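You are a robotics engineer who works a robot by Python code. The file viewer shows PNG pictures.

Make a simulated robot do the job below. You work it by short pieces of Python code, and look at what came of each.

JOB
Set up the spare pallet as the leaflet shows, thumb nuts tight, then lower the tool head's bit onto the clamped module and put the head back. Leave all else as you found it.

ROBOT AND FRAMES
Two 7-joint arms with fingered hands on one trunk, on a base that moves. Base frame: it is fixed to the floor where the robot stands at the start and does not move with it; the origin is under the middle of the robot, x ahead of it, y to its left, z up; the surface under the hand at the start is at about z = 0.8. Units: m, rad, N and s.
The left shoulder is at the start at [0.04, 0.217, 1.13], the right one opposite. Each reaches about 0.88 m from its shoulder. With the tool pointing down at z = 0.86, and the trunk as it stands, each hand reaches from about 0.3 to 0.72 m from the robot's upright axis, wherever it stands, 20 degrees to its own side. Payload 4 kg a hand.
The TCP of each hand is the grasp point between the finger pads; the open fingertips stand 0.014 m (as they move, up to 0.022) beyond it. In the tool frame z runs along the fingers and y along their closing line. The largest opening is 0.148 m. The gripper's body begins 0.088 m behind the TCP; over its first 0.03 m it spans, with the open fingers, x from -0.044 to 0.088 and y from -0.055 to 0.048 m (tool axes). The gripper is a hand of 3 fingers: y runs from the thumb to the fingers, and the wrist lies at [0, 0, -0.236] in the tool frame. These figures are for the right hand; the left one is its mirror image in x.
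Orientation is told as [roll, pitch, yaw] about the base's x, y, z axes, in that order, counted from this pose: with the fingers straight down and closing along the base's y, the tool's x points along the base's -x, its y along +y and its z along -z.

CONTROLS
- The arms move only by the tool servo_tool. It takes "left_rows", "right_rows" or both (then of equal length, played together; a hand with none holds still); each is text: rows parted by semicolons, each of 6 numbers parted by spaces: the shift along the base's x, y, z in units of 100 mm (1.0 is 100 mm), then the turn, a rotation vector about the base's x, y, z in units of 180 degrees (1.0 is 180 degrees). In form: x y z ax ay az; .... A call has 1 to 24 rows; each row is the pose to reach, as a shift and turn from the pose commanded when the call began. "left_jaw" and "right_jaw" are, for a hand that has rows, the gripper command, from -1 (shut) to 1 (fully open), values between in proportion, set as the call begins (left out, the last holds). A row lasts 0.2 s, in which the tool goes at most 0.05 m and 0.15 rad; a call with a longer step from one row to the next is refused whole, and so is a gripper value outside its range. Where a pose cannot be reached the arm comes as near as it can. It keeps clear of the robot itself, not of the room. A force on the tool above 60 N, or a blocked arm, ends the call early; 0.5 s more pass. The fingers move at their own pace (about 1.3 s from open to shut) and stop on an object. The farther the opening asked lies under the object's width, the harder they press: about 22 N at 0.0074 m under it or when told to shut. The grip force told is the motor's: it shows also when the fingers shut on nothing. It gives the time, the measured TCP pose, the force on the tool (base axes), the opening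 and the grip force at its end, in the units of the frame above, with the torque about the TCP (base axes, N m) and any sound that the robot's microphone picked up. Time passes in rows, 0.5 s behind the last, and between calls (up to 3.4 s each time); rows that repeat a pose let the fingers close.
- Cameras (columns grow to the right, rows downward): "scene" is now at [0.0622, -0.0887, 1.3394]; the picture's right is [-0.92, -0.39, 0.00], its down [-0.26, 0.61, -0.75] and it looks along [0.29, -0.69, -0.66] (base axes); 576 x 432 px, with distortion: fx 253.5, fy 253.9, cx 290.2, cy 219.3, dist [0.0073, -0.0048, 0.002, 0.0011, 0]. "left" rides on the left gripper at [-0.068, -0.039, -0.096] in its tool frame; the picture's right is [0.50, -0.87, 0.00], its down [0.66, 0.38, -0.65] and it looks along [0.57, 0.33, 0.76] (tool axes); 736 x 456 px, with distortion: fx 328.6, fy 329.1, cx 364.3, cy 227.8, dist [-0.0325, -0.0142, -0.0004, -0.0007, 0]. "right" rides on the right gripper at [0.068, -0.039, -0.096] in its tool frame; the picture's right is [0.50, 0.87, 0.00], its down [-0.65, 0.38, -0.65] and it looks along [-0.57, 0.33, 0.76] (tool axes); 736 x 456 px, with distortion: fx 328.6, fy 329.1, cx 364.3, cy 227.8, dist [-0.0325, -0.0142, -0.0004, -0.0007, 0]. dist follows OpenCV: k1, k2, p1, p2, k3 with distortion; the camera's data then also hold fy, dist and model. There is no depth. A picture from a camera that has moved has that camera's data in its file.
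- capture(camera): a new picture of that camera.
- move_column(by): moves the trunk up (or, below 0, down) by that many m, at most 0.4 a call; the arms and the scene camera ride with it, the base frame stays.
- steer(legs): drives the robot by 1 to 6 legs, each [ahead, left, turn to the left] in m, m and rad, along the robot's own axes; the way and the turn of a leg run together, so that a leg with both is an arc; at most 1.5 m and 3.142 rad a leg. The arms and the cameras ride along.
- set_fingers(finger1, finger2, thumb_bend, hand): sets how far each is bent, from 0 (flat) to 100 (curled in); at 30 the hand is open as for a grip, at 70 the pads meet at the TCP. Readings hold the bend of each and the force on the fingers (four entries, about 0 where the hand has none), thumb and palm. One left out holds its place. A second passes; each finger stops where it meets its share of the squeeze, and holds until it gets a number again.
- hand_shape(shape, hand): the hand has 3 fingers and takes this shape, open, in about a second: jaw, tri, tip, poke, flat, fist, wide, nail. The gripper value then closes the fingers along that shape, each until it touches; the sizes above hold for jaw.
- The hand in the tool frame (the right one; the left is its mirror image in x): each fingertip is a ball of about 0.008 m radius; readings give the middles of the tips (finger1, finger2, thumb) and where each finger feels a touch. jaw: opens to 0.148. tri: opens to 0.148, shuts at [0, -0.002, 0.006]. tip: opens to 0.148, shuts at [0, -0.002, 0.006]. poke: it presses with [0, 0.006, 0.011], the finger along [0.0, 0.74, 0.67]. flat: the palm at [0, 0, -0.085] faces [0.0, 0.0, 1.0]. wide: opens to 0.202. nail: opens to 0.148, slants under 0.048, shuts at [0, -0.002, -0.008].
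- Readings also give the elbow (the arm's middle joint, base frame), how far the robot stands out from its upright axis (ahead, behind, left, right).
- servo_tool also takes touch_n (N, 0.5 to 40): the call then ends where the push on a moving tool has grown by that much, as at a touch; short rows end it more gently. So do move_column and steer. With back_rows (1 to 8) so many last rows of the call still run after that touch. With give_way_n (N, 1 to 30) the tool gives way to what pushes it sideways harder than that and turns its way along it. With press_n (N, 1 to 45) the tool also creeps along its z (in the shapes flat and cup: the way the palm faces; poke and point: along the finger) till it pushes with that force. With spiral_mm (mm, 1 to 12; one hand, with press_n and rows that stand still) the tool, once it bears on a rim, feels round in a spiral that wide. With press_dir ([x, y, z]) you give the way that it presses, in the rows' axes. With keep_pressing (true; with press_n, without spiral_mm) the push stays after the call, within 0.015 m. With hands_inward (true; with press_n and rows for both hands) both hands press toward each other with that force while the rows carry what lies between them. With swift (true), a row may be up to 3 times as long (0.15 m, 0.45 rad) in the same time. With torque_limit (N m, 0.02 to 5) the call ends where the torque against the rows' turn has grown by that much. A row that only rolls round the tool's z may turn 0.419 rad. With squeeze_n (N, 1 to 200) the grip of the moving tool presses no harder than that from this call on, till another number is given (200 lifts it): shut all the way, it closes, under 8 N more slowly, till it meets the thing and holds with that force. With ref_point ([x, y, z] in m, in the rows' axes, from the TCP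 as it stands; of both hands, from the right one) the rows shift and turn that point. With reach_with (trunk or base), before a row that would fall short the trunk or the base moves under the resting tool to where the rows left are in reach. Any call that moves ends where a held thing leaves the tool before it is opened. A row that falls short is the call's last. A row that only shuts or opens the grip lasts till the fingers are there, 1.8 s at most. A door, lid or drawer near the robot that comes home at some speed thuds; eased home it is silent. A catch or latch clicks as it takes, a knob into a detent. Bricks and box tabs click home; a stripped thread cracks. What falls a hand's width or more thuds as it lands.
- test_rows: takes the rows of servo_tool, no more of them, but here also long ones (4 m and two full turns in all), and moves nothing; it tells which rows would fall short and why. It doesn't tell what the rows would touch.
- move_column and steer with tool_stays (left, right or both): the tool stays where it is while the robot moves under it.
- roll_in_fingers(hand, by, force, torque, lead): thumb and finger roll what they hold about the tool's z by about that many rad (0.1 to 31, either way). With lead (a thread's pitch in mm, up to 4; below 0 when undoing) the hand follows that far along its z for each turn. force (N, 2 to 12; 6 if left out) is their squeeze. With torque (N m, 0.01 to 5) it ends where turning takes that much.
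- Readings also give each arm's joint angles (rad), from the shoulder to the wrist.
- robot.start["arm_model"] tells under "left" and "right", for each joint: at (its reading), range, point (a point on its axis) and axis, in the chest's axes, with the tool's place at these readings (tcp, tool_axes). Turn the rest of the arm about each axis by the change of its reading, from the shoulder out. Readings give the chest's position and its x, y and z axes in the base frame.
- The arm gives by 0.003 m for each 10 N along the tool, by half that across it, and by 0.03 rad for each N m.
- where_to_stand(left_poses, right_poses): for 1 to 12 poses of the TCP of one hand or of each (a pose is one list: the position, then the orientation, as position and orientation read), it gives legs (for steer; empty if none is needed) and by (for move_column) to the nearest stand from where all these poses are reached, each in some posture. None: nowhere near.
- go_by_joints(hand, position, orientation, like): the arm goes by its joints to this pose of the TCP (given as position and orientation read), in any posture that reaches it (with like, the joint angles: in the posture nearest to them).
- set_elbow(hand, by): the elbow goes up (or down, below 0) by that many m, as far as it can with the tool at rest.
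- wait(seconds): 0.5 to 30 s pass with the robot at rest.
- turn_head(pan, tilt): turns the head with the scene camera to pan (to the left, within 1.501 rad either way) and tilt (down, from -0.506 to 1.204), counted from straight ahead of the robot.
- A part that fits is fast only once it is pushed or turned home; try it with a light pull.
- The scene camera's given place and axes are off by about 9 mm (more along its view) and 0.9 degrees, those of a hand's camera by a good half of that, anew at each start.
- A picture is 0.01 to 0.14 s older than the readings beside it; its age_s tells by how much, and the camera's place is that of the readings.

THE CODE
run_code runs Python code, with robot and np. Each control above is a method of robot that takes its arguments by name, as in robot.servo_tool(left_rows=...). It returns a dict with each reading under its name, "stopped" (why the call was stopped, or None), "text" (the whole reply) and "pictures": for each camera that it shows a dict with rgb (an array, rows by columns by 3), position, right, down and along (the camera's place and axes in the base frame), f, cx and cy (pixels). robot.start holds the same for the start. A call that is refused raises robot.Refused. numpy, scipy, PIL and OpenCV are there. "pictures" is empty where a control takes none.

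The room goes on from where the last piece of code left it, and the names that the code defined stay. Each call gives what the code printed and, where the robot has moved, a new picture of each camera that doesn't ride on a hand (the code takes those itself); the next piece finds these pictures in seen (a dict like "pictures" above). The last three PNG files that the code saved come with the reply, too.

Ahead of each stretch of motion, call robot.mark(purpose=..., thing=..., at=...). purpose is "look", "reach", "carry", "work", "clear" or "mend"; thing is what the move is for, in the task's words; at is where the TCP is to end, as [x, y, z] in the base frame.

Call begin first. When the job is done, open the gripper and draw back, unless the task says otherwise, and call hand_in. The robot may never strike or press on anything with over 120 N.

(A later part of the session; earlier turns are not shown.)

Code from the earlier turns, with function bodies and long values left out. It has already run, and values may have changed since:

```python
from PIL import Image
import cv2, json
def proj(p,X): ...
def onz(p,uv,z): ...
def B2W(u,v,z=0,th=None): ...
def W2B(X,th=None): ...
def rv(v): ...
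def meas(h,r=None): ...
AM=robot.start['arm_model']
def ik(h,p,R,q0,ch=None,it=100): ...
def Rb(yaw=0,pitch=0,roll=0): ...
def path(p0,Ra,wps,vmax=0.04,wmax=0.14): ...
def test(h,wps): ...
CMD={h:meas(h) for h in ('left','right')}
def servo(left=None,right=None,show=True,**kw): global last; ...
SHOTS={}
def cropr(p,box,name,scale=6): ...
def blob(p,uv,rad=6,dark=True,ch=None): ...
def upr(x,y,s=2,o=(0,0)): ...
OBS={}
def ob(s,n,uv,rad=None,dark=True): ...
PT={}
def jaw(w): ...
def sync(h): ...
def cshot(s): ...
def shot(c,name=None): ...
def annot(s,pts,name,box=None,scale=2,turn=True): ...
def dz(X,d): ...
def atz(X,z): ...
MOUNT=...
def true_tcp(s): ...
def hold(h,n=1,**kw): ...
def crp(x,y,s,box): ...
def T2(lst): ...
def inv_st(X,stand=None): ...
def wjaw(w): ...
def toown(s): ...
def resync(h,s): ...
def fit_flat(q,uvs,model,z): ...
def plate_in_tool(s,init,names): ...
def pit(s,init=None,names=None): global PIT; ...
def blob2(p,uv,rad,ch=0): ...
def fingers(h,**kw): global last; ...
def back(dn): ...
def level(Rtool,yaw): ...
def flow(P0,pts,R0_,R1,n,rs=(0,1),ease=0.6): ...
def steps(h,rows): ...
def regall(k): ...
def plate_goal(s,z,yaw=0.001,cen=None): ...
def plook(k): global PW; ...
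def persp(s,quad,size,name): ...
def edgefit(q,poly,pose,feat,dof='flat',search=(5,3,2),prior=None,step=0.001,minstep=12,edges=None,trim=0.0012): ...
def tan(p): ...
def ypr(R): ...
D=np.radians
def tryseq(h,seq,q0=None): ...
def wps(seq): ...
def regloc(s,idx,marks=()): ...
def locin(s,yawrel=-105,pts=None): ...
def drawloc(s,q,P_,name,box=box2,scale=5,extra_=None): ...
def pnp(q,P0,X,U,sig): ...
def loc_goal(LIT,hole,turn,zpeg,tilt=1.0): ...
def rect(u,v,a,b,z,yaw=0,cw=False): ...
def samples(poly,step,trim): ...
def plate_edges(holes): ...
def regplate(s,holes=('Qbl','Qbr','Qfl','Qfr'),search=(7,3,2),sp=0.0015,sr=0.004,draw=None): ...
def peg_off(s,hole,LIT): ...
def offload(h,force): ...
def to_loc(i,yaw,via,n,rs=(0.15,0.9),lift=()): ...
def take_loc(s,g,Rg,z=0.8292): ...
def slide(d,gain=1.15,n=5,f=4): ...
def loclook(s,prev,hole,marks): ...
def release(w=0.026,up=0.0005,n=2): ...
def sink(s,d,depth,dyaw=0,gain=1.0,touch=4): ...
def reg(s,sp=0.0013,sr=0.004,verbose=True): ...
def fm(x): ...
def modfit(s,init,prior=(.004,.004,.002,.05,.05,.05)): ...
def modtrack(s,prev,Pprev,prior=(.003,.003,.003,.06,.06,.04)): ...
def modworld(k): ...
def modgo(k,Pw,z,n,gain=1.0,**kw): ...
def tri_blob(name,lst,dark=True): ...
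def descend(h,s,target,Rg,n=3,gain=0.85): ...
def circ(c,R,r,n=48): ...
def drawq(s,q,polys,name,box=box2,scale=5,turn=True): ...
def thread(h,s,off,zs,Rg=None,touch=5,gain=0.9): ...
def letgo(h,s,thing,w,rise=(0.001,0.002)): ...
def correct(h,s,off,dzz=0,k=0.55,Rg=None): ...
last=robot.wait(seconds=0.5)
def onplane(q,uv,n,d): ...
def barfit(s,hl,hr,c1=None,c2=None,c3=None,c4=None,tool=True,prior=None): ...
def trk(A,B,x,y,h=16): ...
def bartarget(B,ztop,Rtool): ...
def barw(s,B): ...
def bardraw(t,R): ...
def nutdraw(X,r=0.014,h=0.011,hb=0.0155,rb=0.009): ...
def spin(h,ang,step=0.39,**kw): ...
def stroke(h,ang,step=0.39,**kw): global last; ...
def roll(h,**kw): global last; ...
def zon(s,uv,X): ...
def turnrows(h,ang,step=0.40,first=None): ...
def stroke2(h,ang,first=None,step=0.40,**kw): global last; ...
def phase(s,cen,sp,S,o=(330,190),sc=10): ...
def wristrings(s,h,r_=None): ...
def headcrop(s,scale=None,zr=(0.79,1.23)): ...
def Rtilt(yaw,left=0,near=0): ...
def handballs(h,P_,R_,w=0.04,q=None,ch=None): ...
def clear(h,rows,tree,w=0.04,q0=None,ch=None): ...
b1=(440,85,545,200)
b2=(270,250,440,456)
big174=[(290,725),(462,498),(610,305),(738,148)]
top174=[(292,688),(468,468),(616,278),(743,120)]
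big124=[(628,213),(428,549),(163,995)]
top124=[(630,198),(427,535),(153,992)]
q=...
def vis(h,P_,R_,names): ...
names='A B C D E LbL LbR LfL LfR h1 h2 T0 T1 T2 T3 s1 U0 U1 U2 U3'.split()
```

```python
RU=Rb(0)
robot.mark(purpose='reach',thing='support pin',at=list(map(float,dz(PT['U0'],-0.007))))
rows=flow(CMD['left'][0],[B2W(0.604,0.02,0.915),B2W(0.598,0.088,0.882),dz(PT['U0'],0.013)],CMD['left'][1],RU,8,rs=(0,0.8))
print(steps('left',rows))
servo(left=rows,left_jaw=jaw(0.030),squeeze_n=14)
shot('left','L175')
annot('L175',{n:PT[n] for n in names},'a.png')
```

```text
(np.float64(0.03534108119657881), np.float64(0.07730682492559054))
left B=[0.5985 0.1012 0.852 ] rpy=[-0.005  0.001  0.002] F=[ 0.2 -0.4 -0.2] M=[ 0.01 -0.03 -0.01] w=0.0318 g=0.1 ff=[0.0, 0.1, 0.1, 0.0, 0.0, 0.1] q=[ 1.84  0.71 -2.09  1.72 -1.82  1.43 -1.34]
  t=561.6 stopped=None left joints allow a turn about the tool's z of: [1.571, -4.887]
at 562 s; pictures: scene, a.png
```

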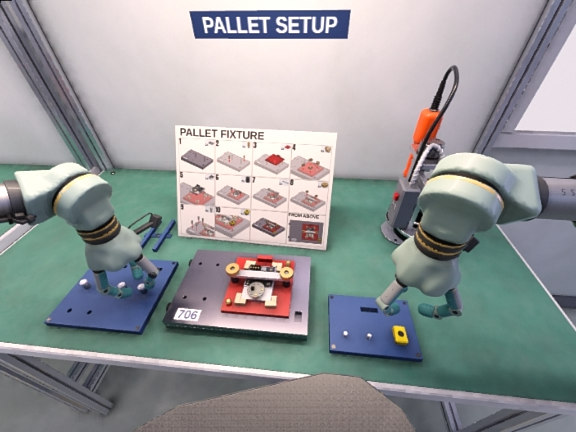

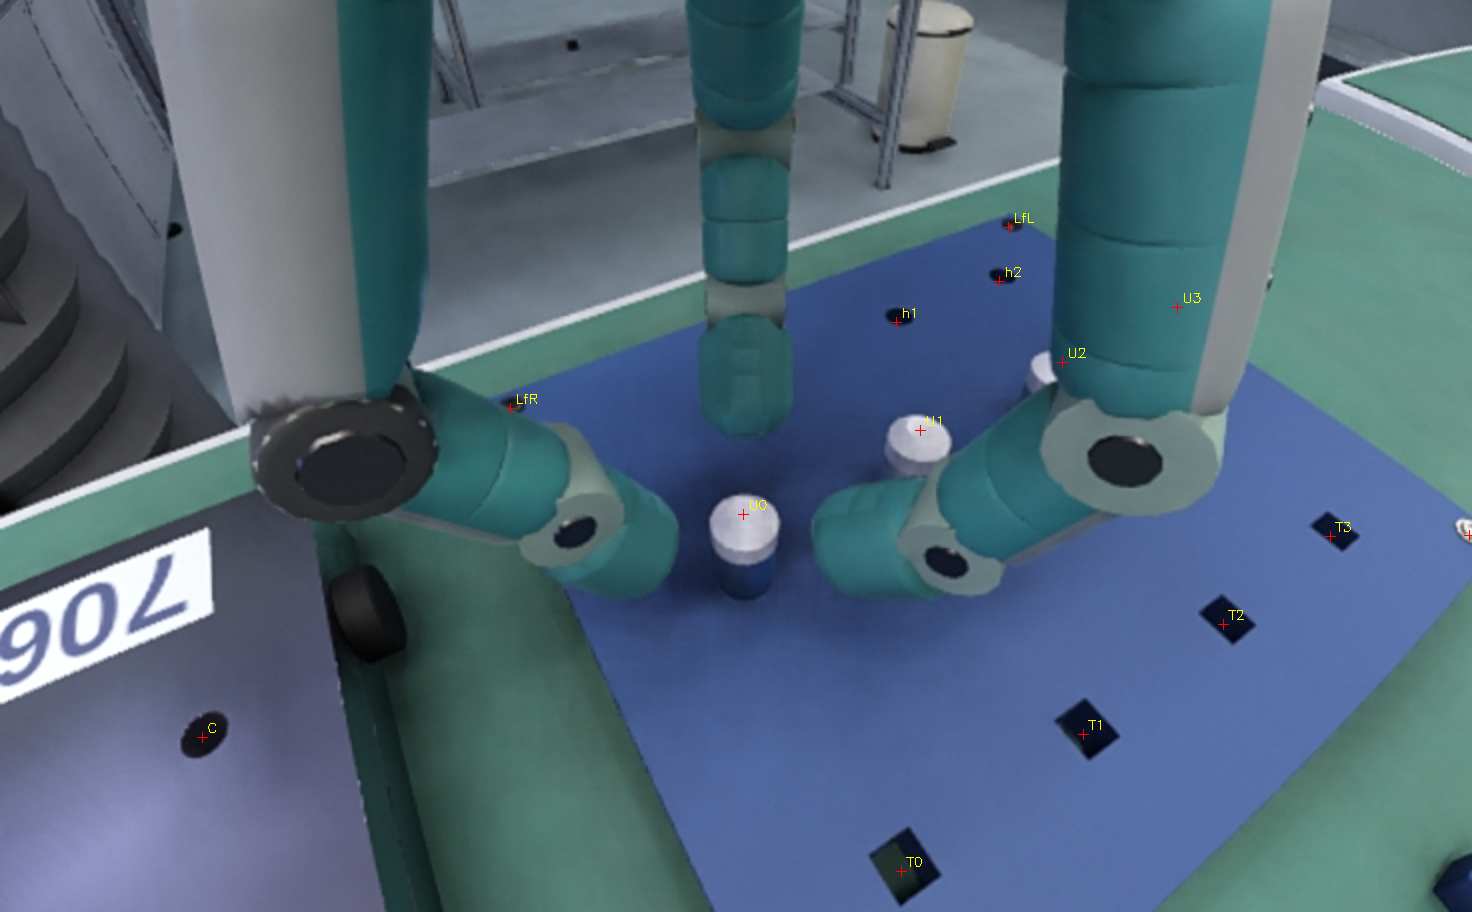

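```python
s='L175'
ob(s,'C',upr(204,734),16); ob(s,'h1',upr(898,317),9); ob(s,'h2',upr(1002,275),8); ob(s,'LfL',upr(1011,224),6)
ob(s,'T0',upr(905,867)); ob(s,'T1',upr(1087,729)); ob(s,'T2',upr(1227,619)); ob(s,'T3',upr(1335,531))
reg(s,sp=0.002)
print(W2B(onz(cshot(s),upr(744.5,523),0.835)),W2B(onz(cshot(s),upr(919,438),0.835)))
cropr(SHOTS[s],(335,225,410,310),'a.png',10)
```

```text
L175 shift [-0.2 -0.6 -1.  -4.8 -0.3 -0.3] res {'C': [-0.0, 0.4], 'h1': [0.2, -0.6], 'h2': [0.2, -0.2], 'LfL': [0.3, 0.9], 'T0': [-0.0, -0.0], 'T1': [-0.2, -0.2], 'T2': [-0.2, -0.1], 'T3': [0.1, 0.1]} tcp [0.5959 0.1005 0.8506]
[0.5977 0.0994 0.835 ] [0.5976 0.1453 0.835 ]
at 562 s; pictures: a.png
```

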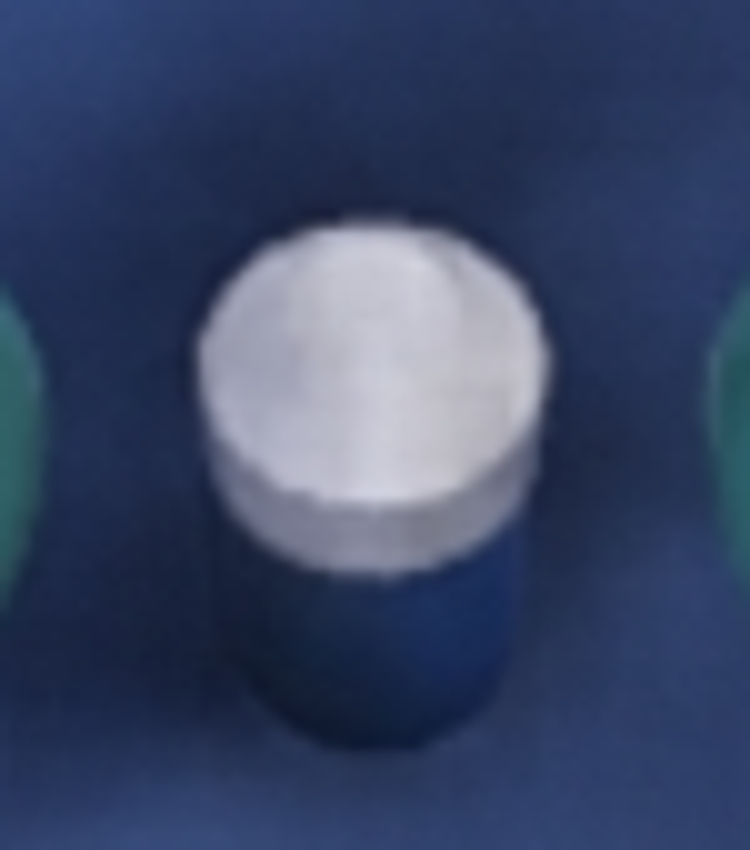

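```python
tg=B2W(0.5975,0.0996,0.832)
descend('left','L175',tg,RU,n=3)
r=hold('left',2,left_jaw=-1,squeeze_n=14)
shot('left','L176')
w=r['left_gripper_width']
if 0.008<w<0.016 and not r['stopped']:
    c=CMD['left'][0]
    hov=dz(PT['A'],0.040)
    robot.mark(purpose='carry',thing='support pin',at=list(map(float,dz(PT['A'],0.019))))
    rows=[(dz(c,z),RU) for z in (0.005,0.013,0.024)]+flow(dz(c,0.024),[dz(c+0.08*(hov-c)*[1,1,0],0.04),dz(c+0.6*(hov-c)*[1,1,0],0.046),hov],RU,RU,6,ease=0.5)
    print(steps('left',rows))
    servo(left=rows)
    shot('left','L177')
    annot('L177',{n:PT[n] for n in names},'a.png')
    cropr(SHOTS['L177'],(325,215,420,320),'b.png',9)
    cropr(SHOTS['L176'],(325,215,420,320),'c.png',9)
```

```text
left B=[0.5979 0.0981 0.832 ] rpy=[0.007 0.002 0.003] F=[-0.1 -0.2 -1. ] M=[0.01 0.   0.  ] w=0.0318 g=0.0 ff=[0.0, 0.0, 0.1, 0.0, 0.0, 0.1] q=[ 1.8   0.69 -2.09  1.7  -1.84  1.4  -1.32]
  t=562.8 stopped=None left joints allow a turn about the tool's z of: [1.571, -4.887]
left B=[0.5979 0.0981 0.8317] rpy=[0.007 0.002 0.003] F=[ 0.6 -0.5 -0.9] M=[-0.   -0.04 -0.04] w=0.0109 g=12.4 ff=[8.4, 9.4, 0.0, 0.1, 8.7, 0.0] q=[ 1.8   0.69 -2.09  1.7  -1.84  1.4  -1.32]
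  t=565.1 stopped=None left joints allow a turn about the tool's z of: [1.571, -4.887]
(np.float64(0.031039488413826345), np.float64(0.0))
left B=[ 0.6777 -0.0065  0.8646] rpy=[0.007 0.002 0.003] F=[0.9 0.5 0.6] M=[-0.03 -0.03  0.02] w=0.0108 g=14.1 ff=[10.6, 11.9, 0.1, 0.0, 11.2, 0.0] q=[ 1.79  0.37 -2.    1.44 -1.75  1.49 -1.3 ]
  t=567.8 stopped=None left joints allow a turn about the tool's z of: [1.571, -4.712]
at 568 s; pictures: scene, a.png, b.png, c.png
```

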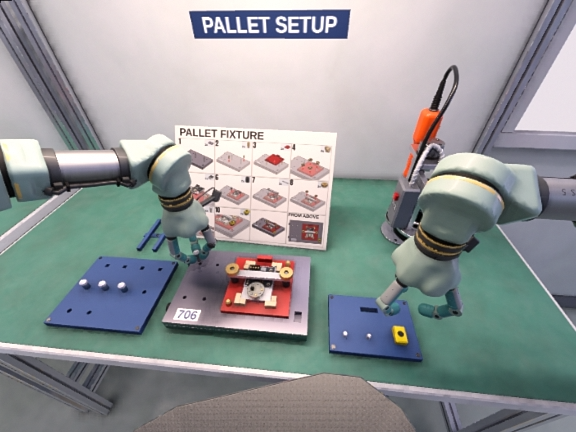

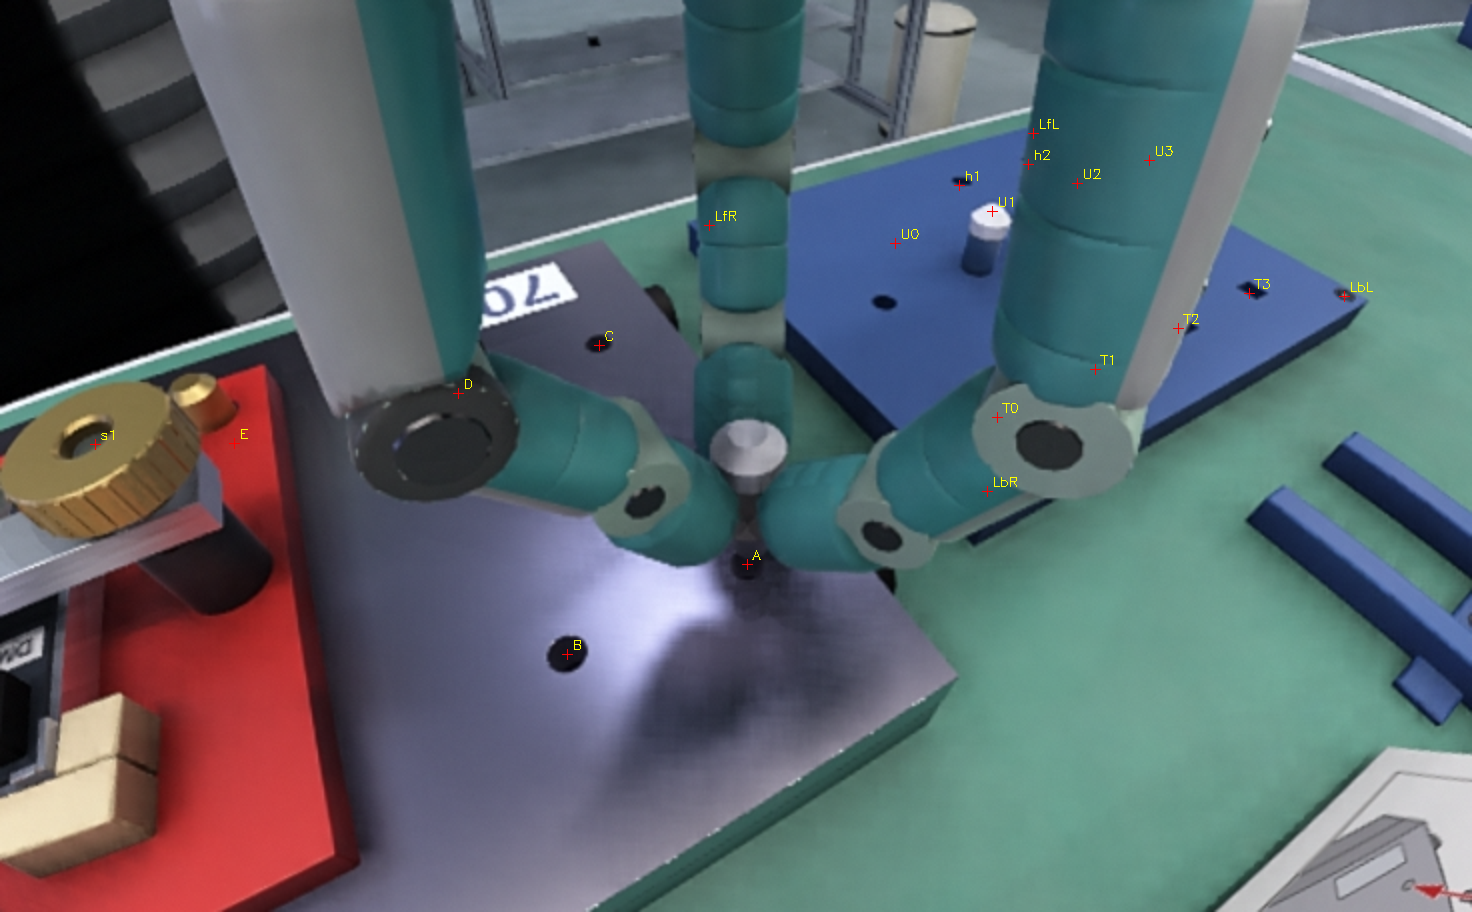

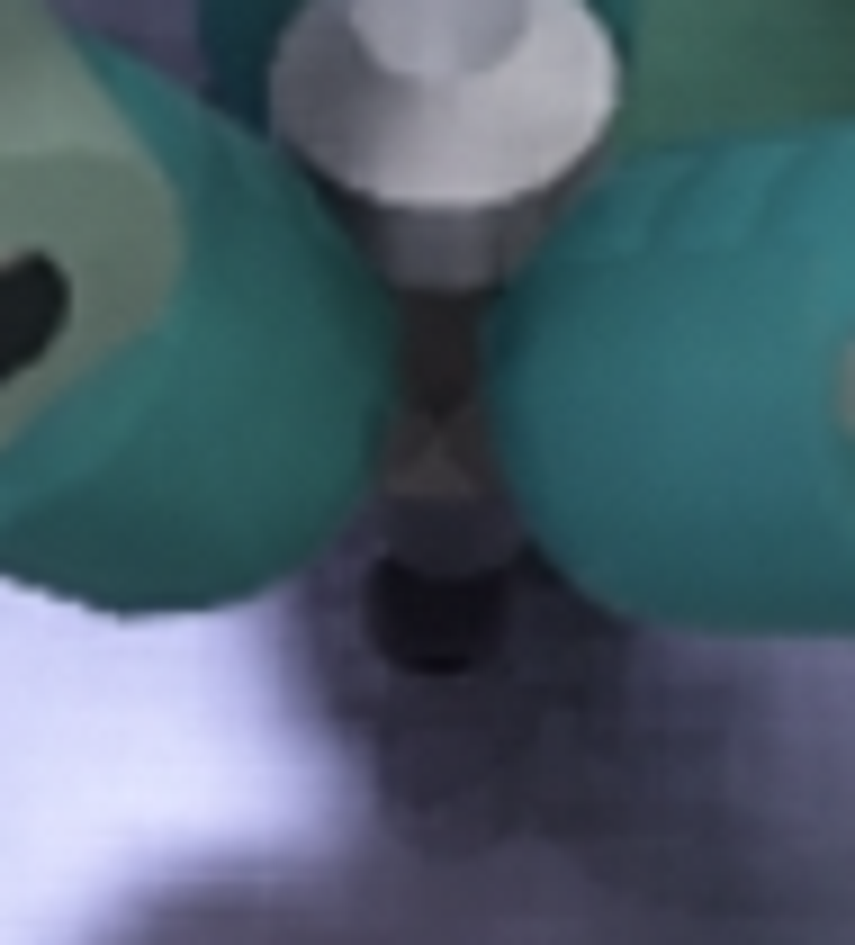

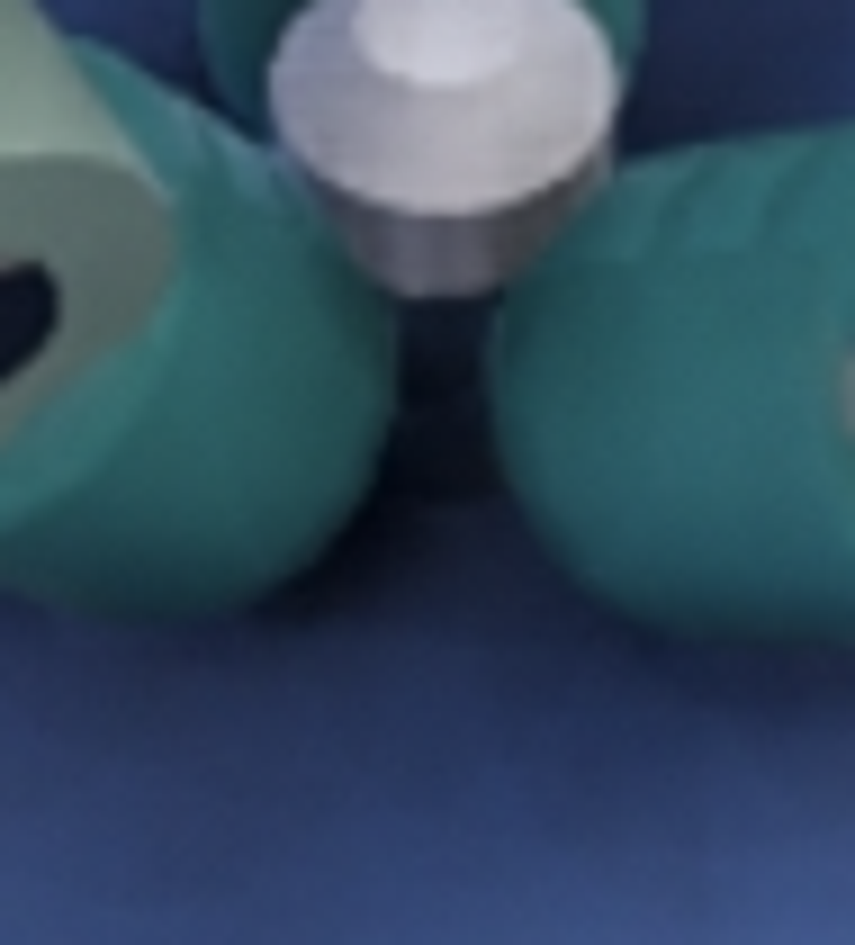

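```python
s='L177'
PT['hU0']=B2W(0.5974,0.0997,0.8127)
ob(s,'C',upr(598,343),9); ob(s,'B',upr(567,653),14); ob(s,'h1',upr(961,181),7); ob(s,'T3',upr(1252,289),9); ob(s,'hU0',upr(884,302),9)
reg(s,sp=0.002); regplate(s,holes=(),sp=0.002)
a,Ra=true_tcp(s); print(W2B(a),W2B(CMD['left'][0]),W2B(Ra[:,2]))
def enh(s,box,name,scale=12,gain=3,pts=None):
    p=cshot(s); rgb=np.ascontiguousarray(p['rgb'][::-1,::-1]).astype(float)
    rgb=255*np.clip(rgb/255*gain,0,1)**0.8
    im=np.array(Image.fromarray(rgb.astype(np.uint8)).crop(box).resize((int((box[2]-box[0])*scale),int((box[3]-box[1])*scale)),Image.BICUBIC))
    for n,X in (pts or {}).items():
        uv=np.array([735,455])-proj(p,np.atleast_2d(X)); uv=(uv-np.array(box[:2])+0.5)*scale-0.5
        cv2.polylines(im,[np.round(uv*8).astype(np.int32)],False,(255,0,255) if n[0]!='g' else (0,255,0),1,cv2.LINE_AA,3)
    Image.fromarray(im).save(name)
def ring(c,r,Rr=np.eye(3)):
    t=np.linspace(0,2*np.pi,60); return c+(Rr@np.array([r*np.cos(t),r*np.sin(t),0*t])).T
enh(s,(345,200,405,300),'a.png',10,2.5)
enh(s,(345,200,405,300),'b.png',10,2.5,{'gA':ring(PT['A'],0.004),'t':ring(a+Ra@[0,0,-0.003],0.007,Ra),'b':ring(a+Ra@[0,0,0.019],0.007,Ra),'p':ring(a+Ra@[0,0,0.030],0.004,Ra)})
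```

```text
L177 shift [-0.4  0.4 -0.9 -4.1 -0.7 -0.3] res {'C': [-0.1, 0.4], 'B': [0.0, -0.0], 'h1': [0.3, -0.2], 'T3': [-0.2, 0.1], 'hU0': [0.1, -0.5]} tcp [ 0.6767 -0.0066  0.864 ]
L177 shift [-0.1  0.2 -0.3 -6.5 -1.   1.2] edges [53] of 53 med 0.16 {'C': [-0.4, 0.2], 'B': [-0.2, 0.3], 'h1': [0.2, -0.1], 'T3': [-0.1, 0.1], 'hU0': [0.1, -0.6]}
[ 0.6771 -0.0066  0.8647] [ 0.6762 -0.0053  0.8678] [ 0.0013 -0.0011 -1.    ]
at 568 s; pictures: a.png, b.png
```

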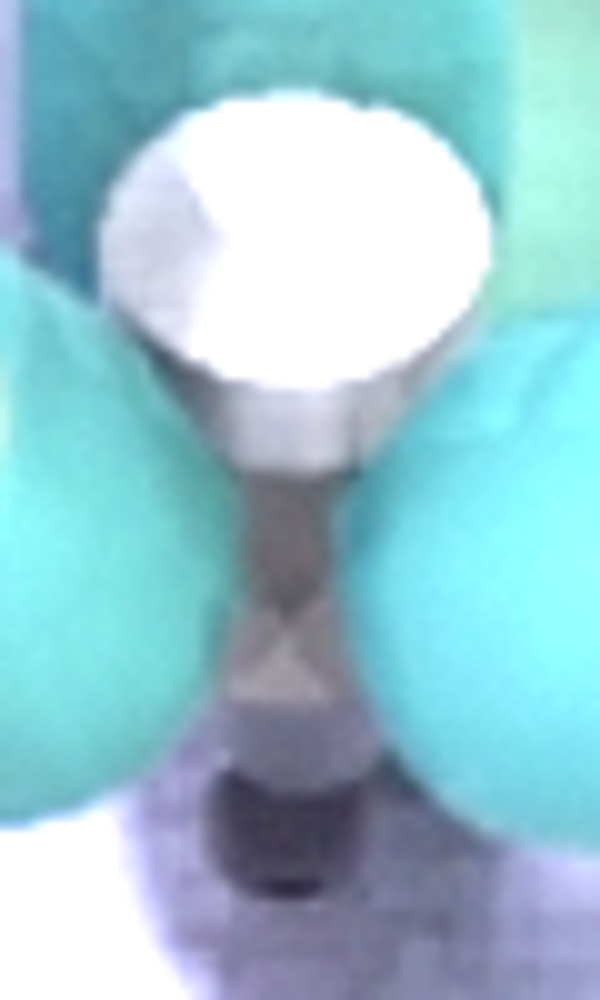

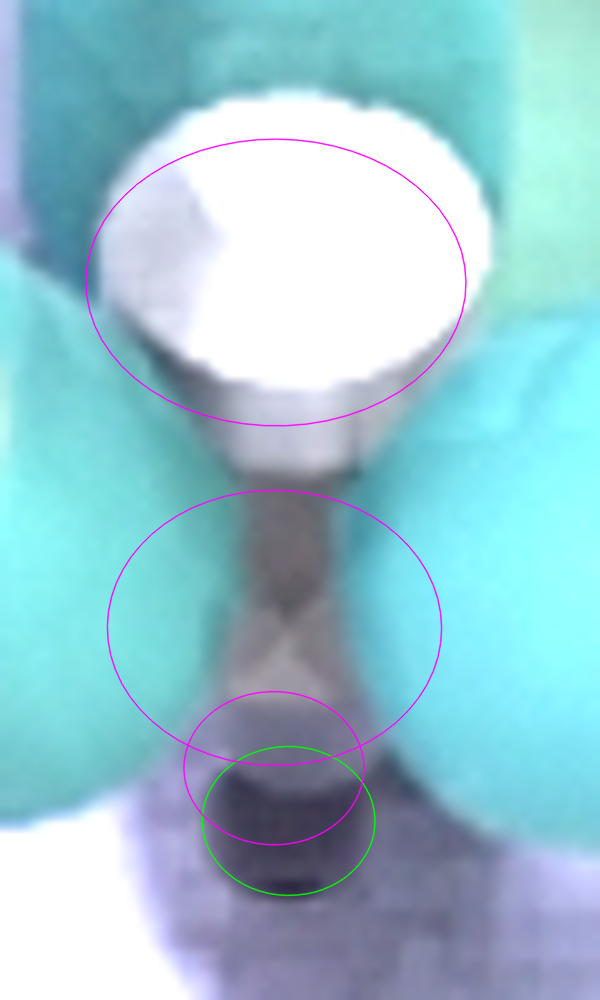

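```python
annot('L176',{n:PT[n] for n in names},'a.png')
```

```text
at 568 s; pictures: a.png
```

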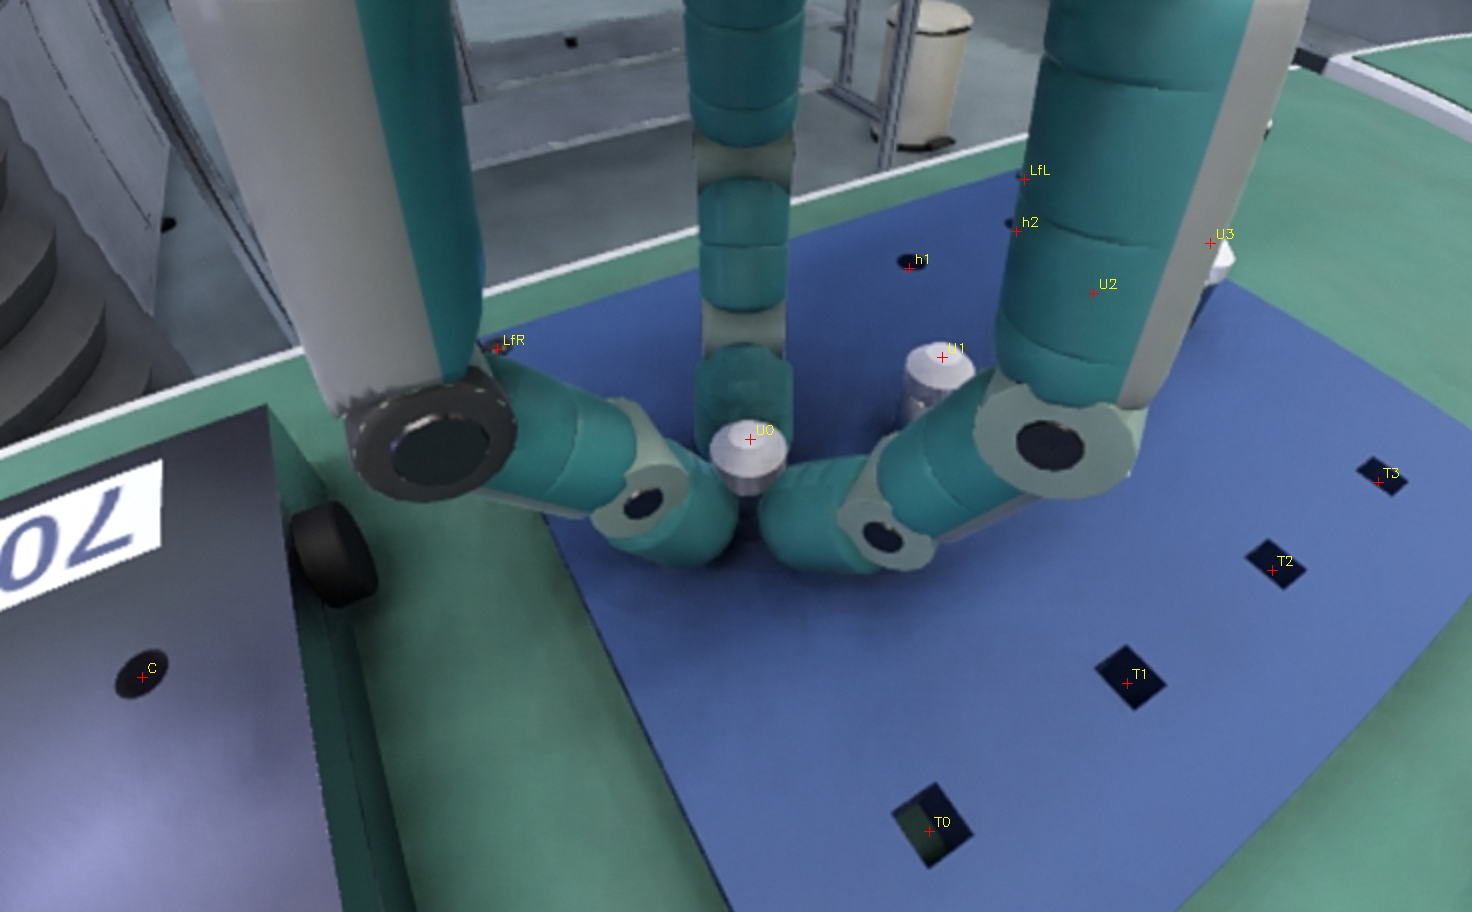

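```python
s='L176'
ob(s,'C',upr(141,674),17); ob(s,'h1',upr(912,262),9)
ob(s,'T0',upr(932.5,825)); ob(s,'T1',upr(1130.5,677.5)); ob(s,'T2',upr(1276,564)); ob(s,'T3',upr(1382,476))
reg(s,sp=0.002)
a0,R0a=true_tcp(s)
top=onz(cshot(s),crp(297,245,10,(345,200,405,300)),0.835); print('top',W2B(top))
base_t=R0a.T@(PT['hU0']-a0); top_t=R0a.T@(top-a0); print(base_t,top_t)
a,Ra=true_tcp('L177'); ax=R0a.T@[0,0,-1]
print('base at',W2B(a+Ra@base_t),'tip',W2B(a+Ra@(base_t+0.011*ax)),'A',W2B(PT['A']))
enh('L177',(345,200,405,300),'b.png',10,2.5,{'gA':ring(PT['A'],0.004),'t':ring(a+Ra@(base_t-0.022*ax),0.007,Ra),'b':ring(a+Ra@base_t,0.007,Ra),'p':ring(a+Ra@(base_t+0.011*ax),0.004,Ra)})
```

```text
L176 shift [-0.1 -0.4 -1.2 -4.5 -1.5 -1.2] res {'C': [-0.1, 0.4], 'h1': [0.2, -0.3], 'T0': [-0.1, -0.4], 'T1': [-0.0, -0.1], 'T2': [0.1, 0.1], 'T3': [-0.0, 0.2]} tcp [0.5977 0.0982 0.8312]
top [0.5974 0.0993 0.835 ]
[0.0003 0.0015 0.0185] [ 0.0003  0.0011 -0.0038]
base at [ 0.6768 -0.0051  0.8462] tip [ 0.6768 -0.0052  0.8352] A [ 0.6762 -0.0053  0.8278]
at 568 s; pictures: b.png
```

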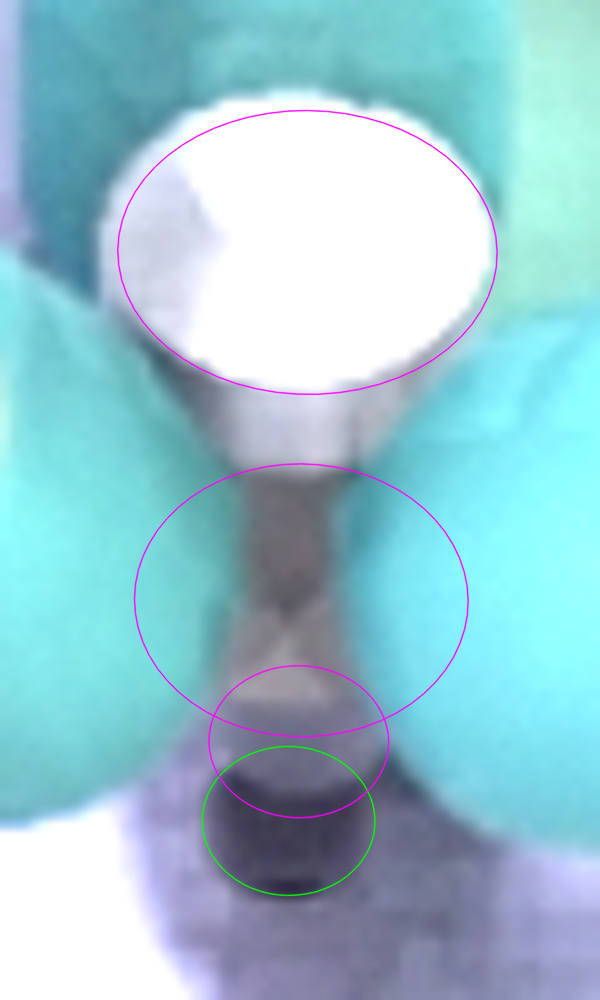

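```python
def lowerpin(h,s,hole,base_t,k=0.35,extra_=0.0015,R_=None):
    a,Ra=true_tcp(s); b=a+Ra@base_t; off=b-hole
    p1,Rr=correct(h,s,off,k=k,Rg=R_); seat=p1[2]-off[2]
    n=int(np.ceil((p1[2]-seat+extra_)/0.005)); zs=np.linspace(p1[2],seat-extra_,n+1)[1:]
    r=servo(**{h:[(atz(p1,z),Rr) for z in zs]},touch_n=3)
    print('off',np.round(W2B(off)*1000,1),'seat z',round(seat,4),'now',meas(h)[0][2]); return seat
seat=lowerpin('left','L177',PT['A'],base_t)
```

```text
lag [-0.9  1.3  0. ]
left B=[ 0.6778 -0.0067  0.8548] rpy=[0.007 0.002 0.003] F=[-0.7 -1.1 -0.9] M=[-0.04  0.02 -0.01] w=0.0108 g=14.3 ff=[10.5, 12.2, 0.0, 0.1, 11.5, 0.1] q=[ 1.77  0.37 -2.01  1.44 -1.76  1.48 -1.29]
  t=569.3 stopped=stopped in row 4 (left hand): the force on the tool changed by as much as was asked; the commanded pose now lies on the row's line, as far along as the tool got left joints allow a turn about the tool's z of: [1.571, -4.712] | stopped in row 4 (left hand): the force on the tool changed by as much as was asked; the commanded pose now lies on the row's line, as far along as the tool got
off [ 0.6  0.1 18.4] seat z 0.8463 now 0.8548
at 569 s; pictures: scene
```

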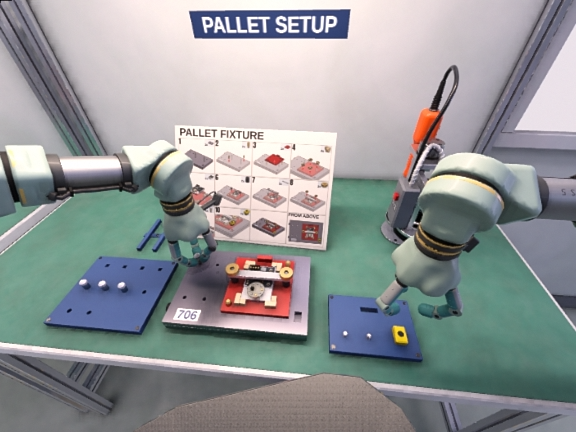

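```python
shot('left','L178')
robot.mark(purpose='work',thing='support pin',at=list(map(float,dz(PT['A'],0.0185))))
r=hold('left',3,press_n=7,spiral_mm=2)
print(r['text'][-600:])
shot('left','L179')
enh('L178',(345,200,405,300),'a.png',8,2.5); enh('L179',(345,200,405,300),'b.png',8,2.5)
```

```text
left B=[ 0.6783 -0.006   0.8476] rpy=[ 0.014 -0.006  0.002] F=[-1.  -1.1  2.4] M=[-0.05  0.07  0.  ] w=0.0109 g=13.6 ff=[11.4, 13.7, 0.0, 0.0, 12.0, 0.0] q=[ 1.76  0.37 -2.01  1.45 -1.78  1.46 -1.27]
  t=586.7 stopped=None left joints allow a turn about the tool's z of: [1.745, -4.712] | the left tool went since the first touch: [-0.0001, 0.0004, -0.0026]
6], [-0.0232, 0.0139, -0.0082], [-0.0007, -0.0263, -0.0081]]
right_joint angles: [1.625, 1.112, -1.538, 2.435, -2.128, 1.962, 0.949]
right_elbow: [0.2132, -0.8783, 1.1311]
left joints allow a turn about the tool's z of: [1.745, -4.712]
the left tool went since the first touch: [-0.0001, 0.0004, -0.0026]
trunk travel left (down, up): [-0.29, 0.216]
robot x, y, heading: [0.0524, -0.3233, -0.119]
stands out: [0.638, 0.276, 0.399, 0.595]
chest position: [0.0525, -0.3278, 1.1188]
chest axes: [[0.9927, -0.1206, -0.0038], [0.1206, 0.9927, 0.0013], [0.0036, -0.0017, 1.0]]
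head pan, tilt: [-0.201, 0.7]
at 587 s; pictures: scene, a.png, b.png
```

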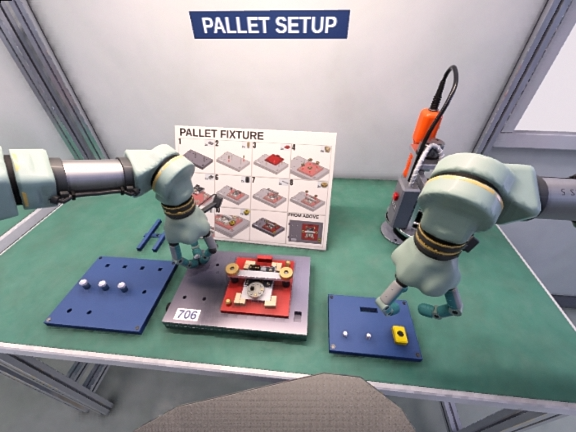

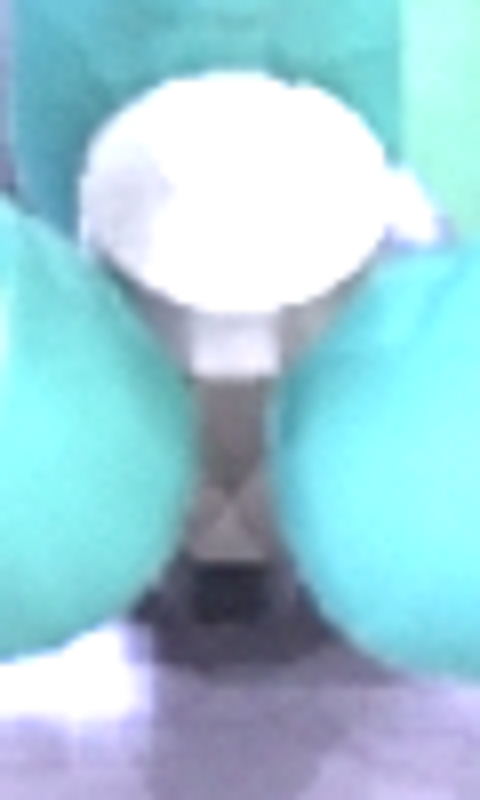

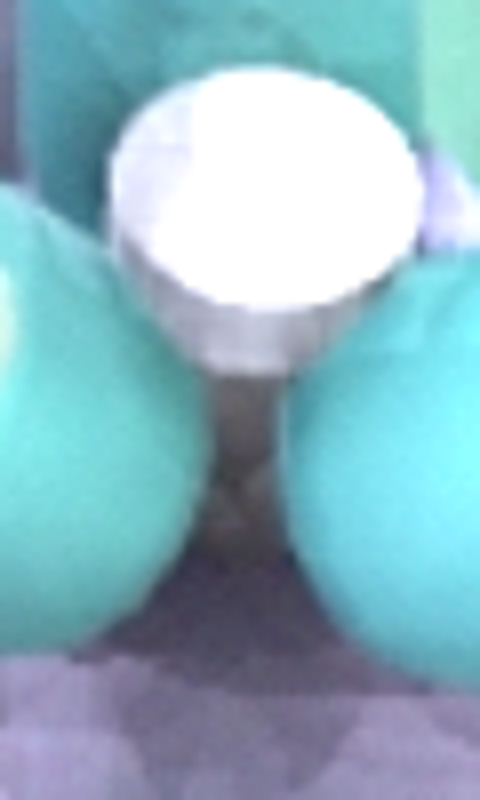

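```python
r=hold('left',6,press_n=15,squeeze_n=20)
shot('left','L180'); s='L180'
annot(s,{n:PT[n] for n in names},'a.png')
```

```text
left B=[ 0.6769 -0.0055  0.8426] rpy=[ 0.017 -0.01  -0.001] F=[-4.3 -2.5 14. ] M=[0.02 0.01 0.  ] w=0.0122 g=20.0 ff=[17.8, 22.5, 0.0, 0.0, 19.0, 0.1] q=[ 1.75  0.36 -2.01  1.45 -1.78  1.45 -1.27]
  t=588.6 stopped=None left joints allow a turn about the tool's z of: [1.745, -4.712] | heard: snap
at 589 s; pictures: scene, a.png
```

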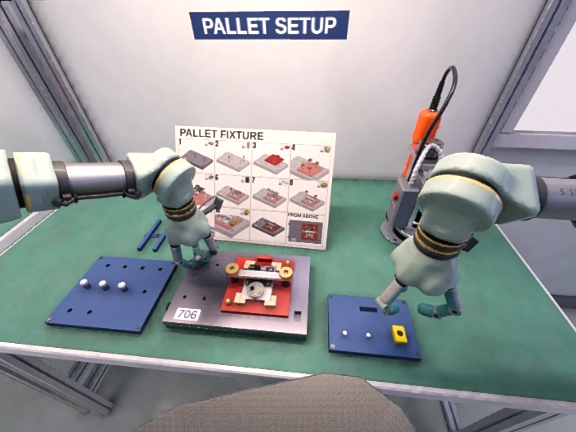

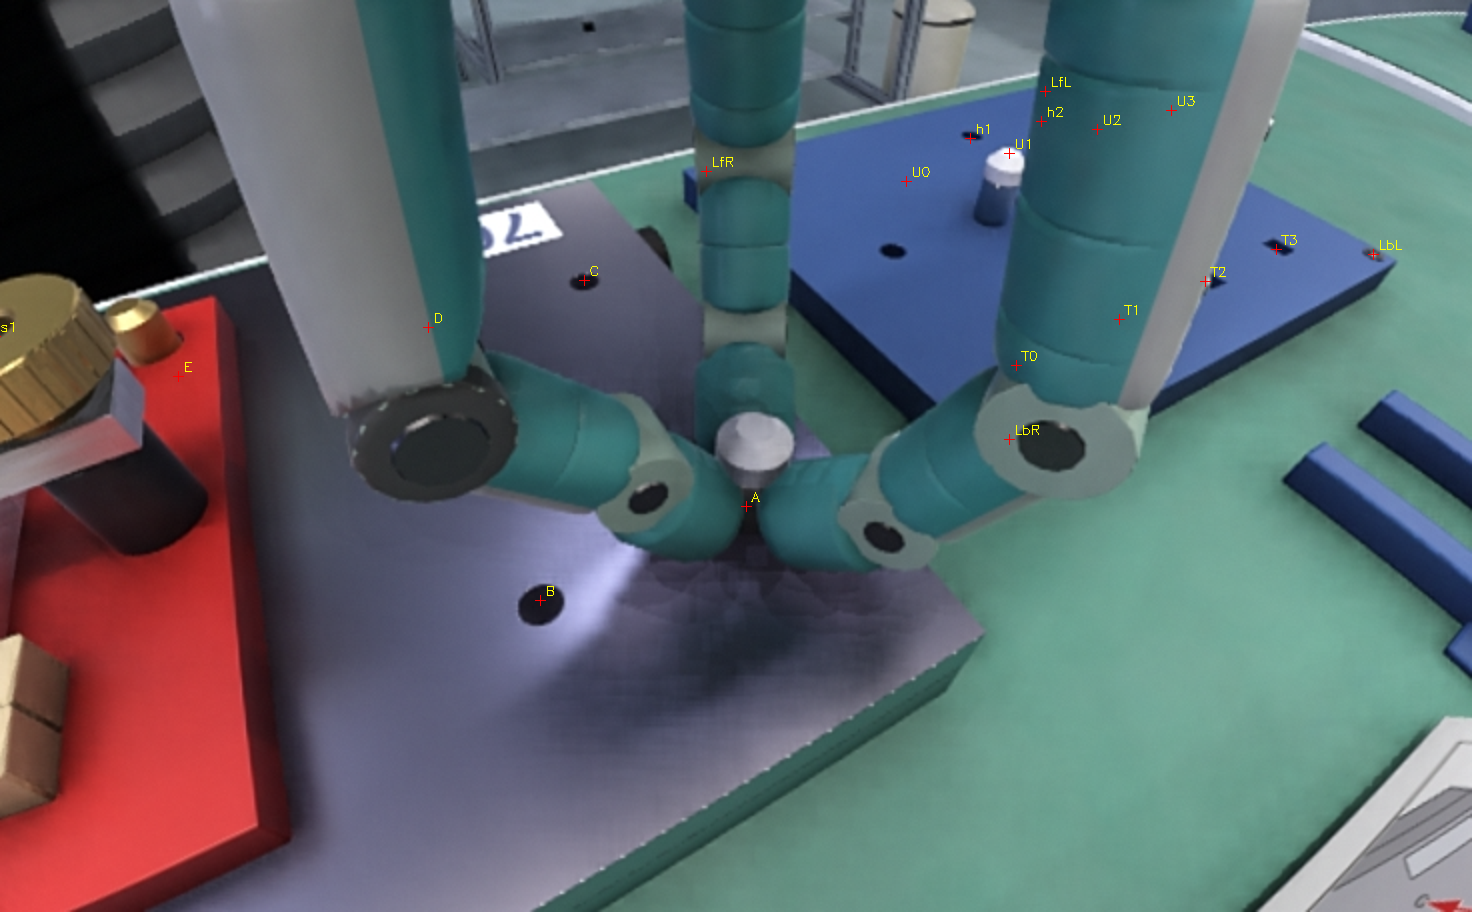

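```python
from matplotlib.path import Path as MPath
```

```text
Traceback (most recent call last):
  File "code287", line 1, in <module>
    from matplotlib.path import Path as MPath
ModuleNotFoundError: No module named 'matplotlib'
at 589 s; pictures: none, as the robot has not moved
```

```python
FM=np.zeros((912,1472),np.uint8)
for poly in ([(170,0),(450,0),(490,350),(650,395),(740,470),(740,570),(660,570),(590,520),(480,505),(350,500),(330,410)],[(685,0),(805,0),(800,470),(690,470)],[(1040,0),(1310,0),(1150,410),(1140,490),(940,550),(900,580),(760,575),(755,460),(870,450),(990,370)]):
    cv2.fillPoly(FM,[np.array(poly,np.int32)],1)
FMD=cv2.distanceTransform(1-FM,cv2.DIST_L2,3)
def autov(s,ns,size=0.0045):
    q=cshot(s); used=[]
    for n in ns:
        uv=proj(q,PT[n])[0]; dist=np.dot(PT[n]-q['position'],q['along'])
        if dist<0.03: continue
        sz=0.0065 if n[0]=='T' else size
        rr=max(4,sz*1.35*q['f']/dist+2); x,y=((np.array([735,455])-uv)*2).astype(int)
        if not(2*rr+4<x<1468-2*rr and 2*rr+4<y<908-2*rr) or FMD[y,x]<2*rr+4: continue
        OBS[(s,n)]=blob(q,uv,rr,True); used.append(n)
    return used
for i in range(4): PT['hU%d'%i]=B2W(0.5974,0.0997+0.046*i,0.8127)
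def fetch(i,force=14):
    h='left'; c=meas(h)[0]; sync(h); offload(h,force)
    robot.mark(purpose='clear',thing='support pin',at=list(map(float,dz(c,0.035))))
    servo(left=[(dz(c,0.002),RU),(dz(c,0.004),RU)],left_jaw=jaw(0.030),show=False)
    tg=dz(PT['hU%d'%i],0.0193); robot.mark(purpose='reach',thing='support pin',at=list(map(float,tg)))
    c=CMD[h][0]; d=(tg-c)*[1,1,0]; L=np.linalg.norm(d)
    rows=flow(c,[atz(c,0.868),atz(c+0.12*d,0.884),atz(c+0.5*d,0.888),atz(c+0.9*d,0.876),atz(tg,0.858),atz(tg,0.845),tg],RU,RU,int(np.ceil((L+0.09)/0.024)),ease=0.7)
    print(steps(h,rows)); r=servo(left=rows)
    if r['stopped']: return r
    return hold(h,2,left_jaw=-1,squeeze_n=16)
fetch(1)
s='L181'; shot('left',s); print(autov(s,['h1','h2','T0','T1','T2','T3','hU0','C','LfR'])); reg(s,sp=0.002)
annot(s,{n:PT[n] for n in names},'a.png')
```

```text
(np.float64(0.029098605419317018), np.float64(0.0))
left B=[0.5996 0.1473 0.8322] rpy=[0.001 0.005 0.   ] F=[-0.7  0.   1.1] M=[ 0.03 -0.03  0.02] w=0.0308 g=0.1 ff=[0.0, 0.1, 0.1, 0.0, 0.0, 0.1] q=[ 1.79  0.76 -2.09  1.62 -1.82  1.42 -1.48]
  t=592.8 stopped=None left joints allow a turn about the tool's z of: [1.396, -5.061]
left B=[0.5978 0.1454 0.8319] rpy=[ 0.001  0.005 -0.001] F=[ 0.1 -0.2 -0.5] M=[-0.02  0.   -0.01] w=0.0060 g=11.0 ff=[9.6, 11.4, 0.1, 0.0, 11.3, 0.0] q=[ 1.79  0.76 -2.09  1.62 -1.82  1.42 -1.48]
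  t=594.5 stopped=None left joints allow a turn about the tool's z of: [1.396, -5.061]
['h2', 'T1', 'T2', 'T3', 'hU0']
L181 shift [-0.7 -1.1 -1.6 -0.9 -1.9  0.3] res {'h2': [0.2, -0.2], 'T1': [0.2, -0.2], 'T2': [-0.1, 0.1], 'T3': [-0.1, 0.1], 'hU0': [-0.2, 0.1]} tcp [0.5978 0.1454 0.8301]
at 595 s; pictures: scene, a.png
```

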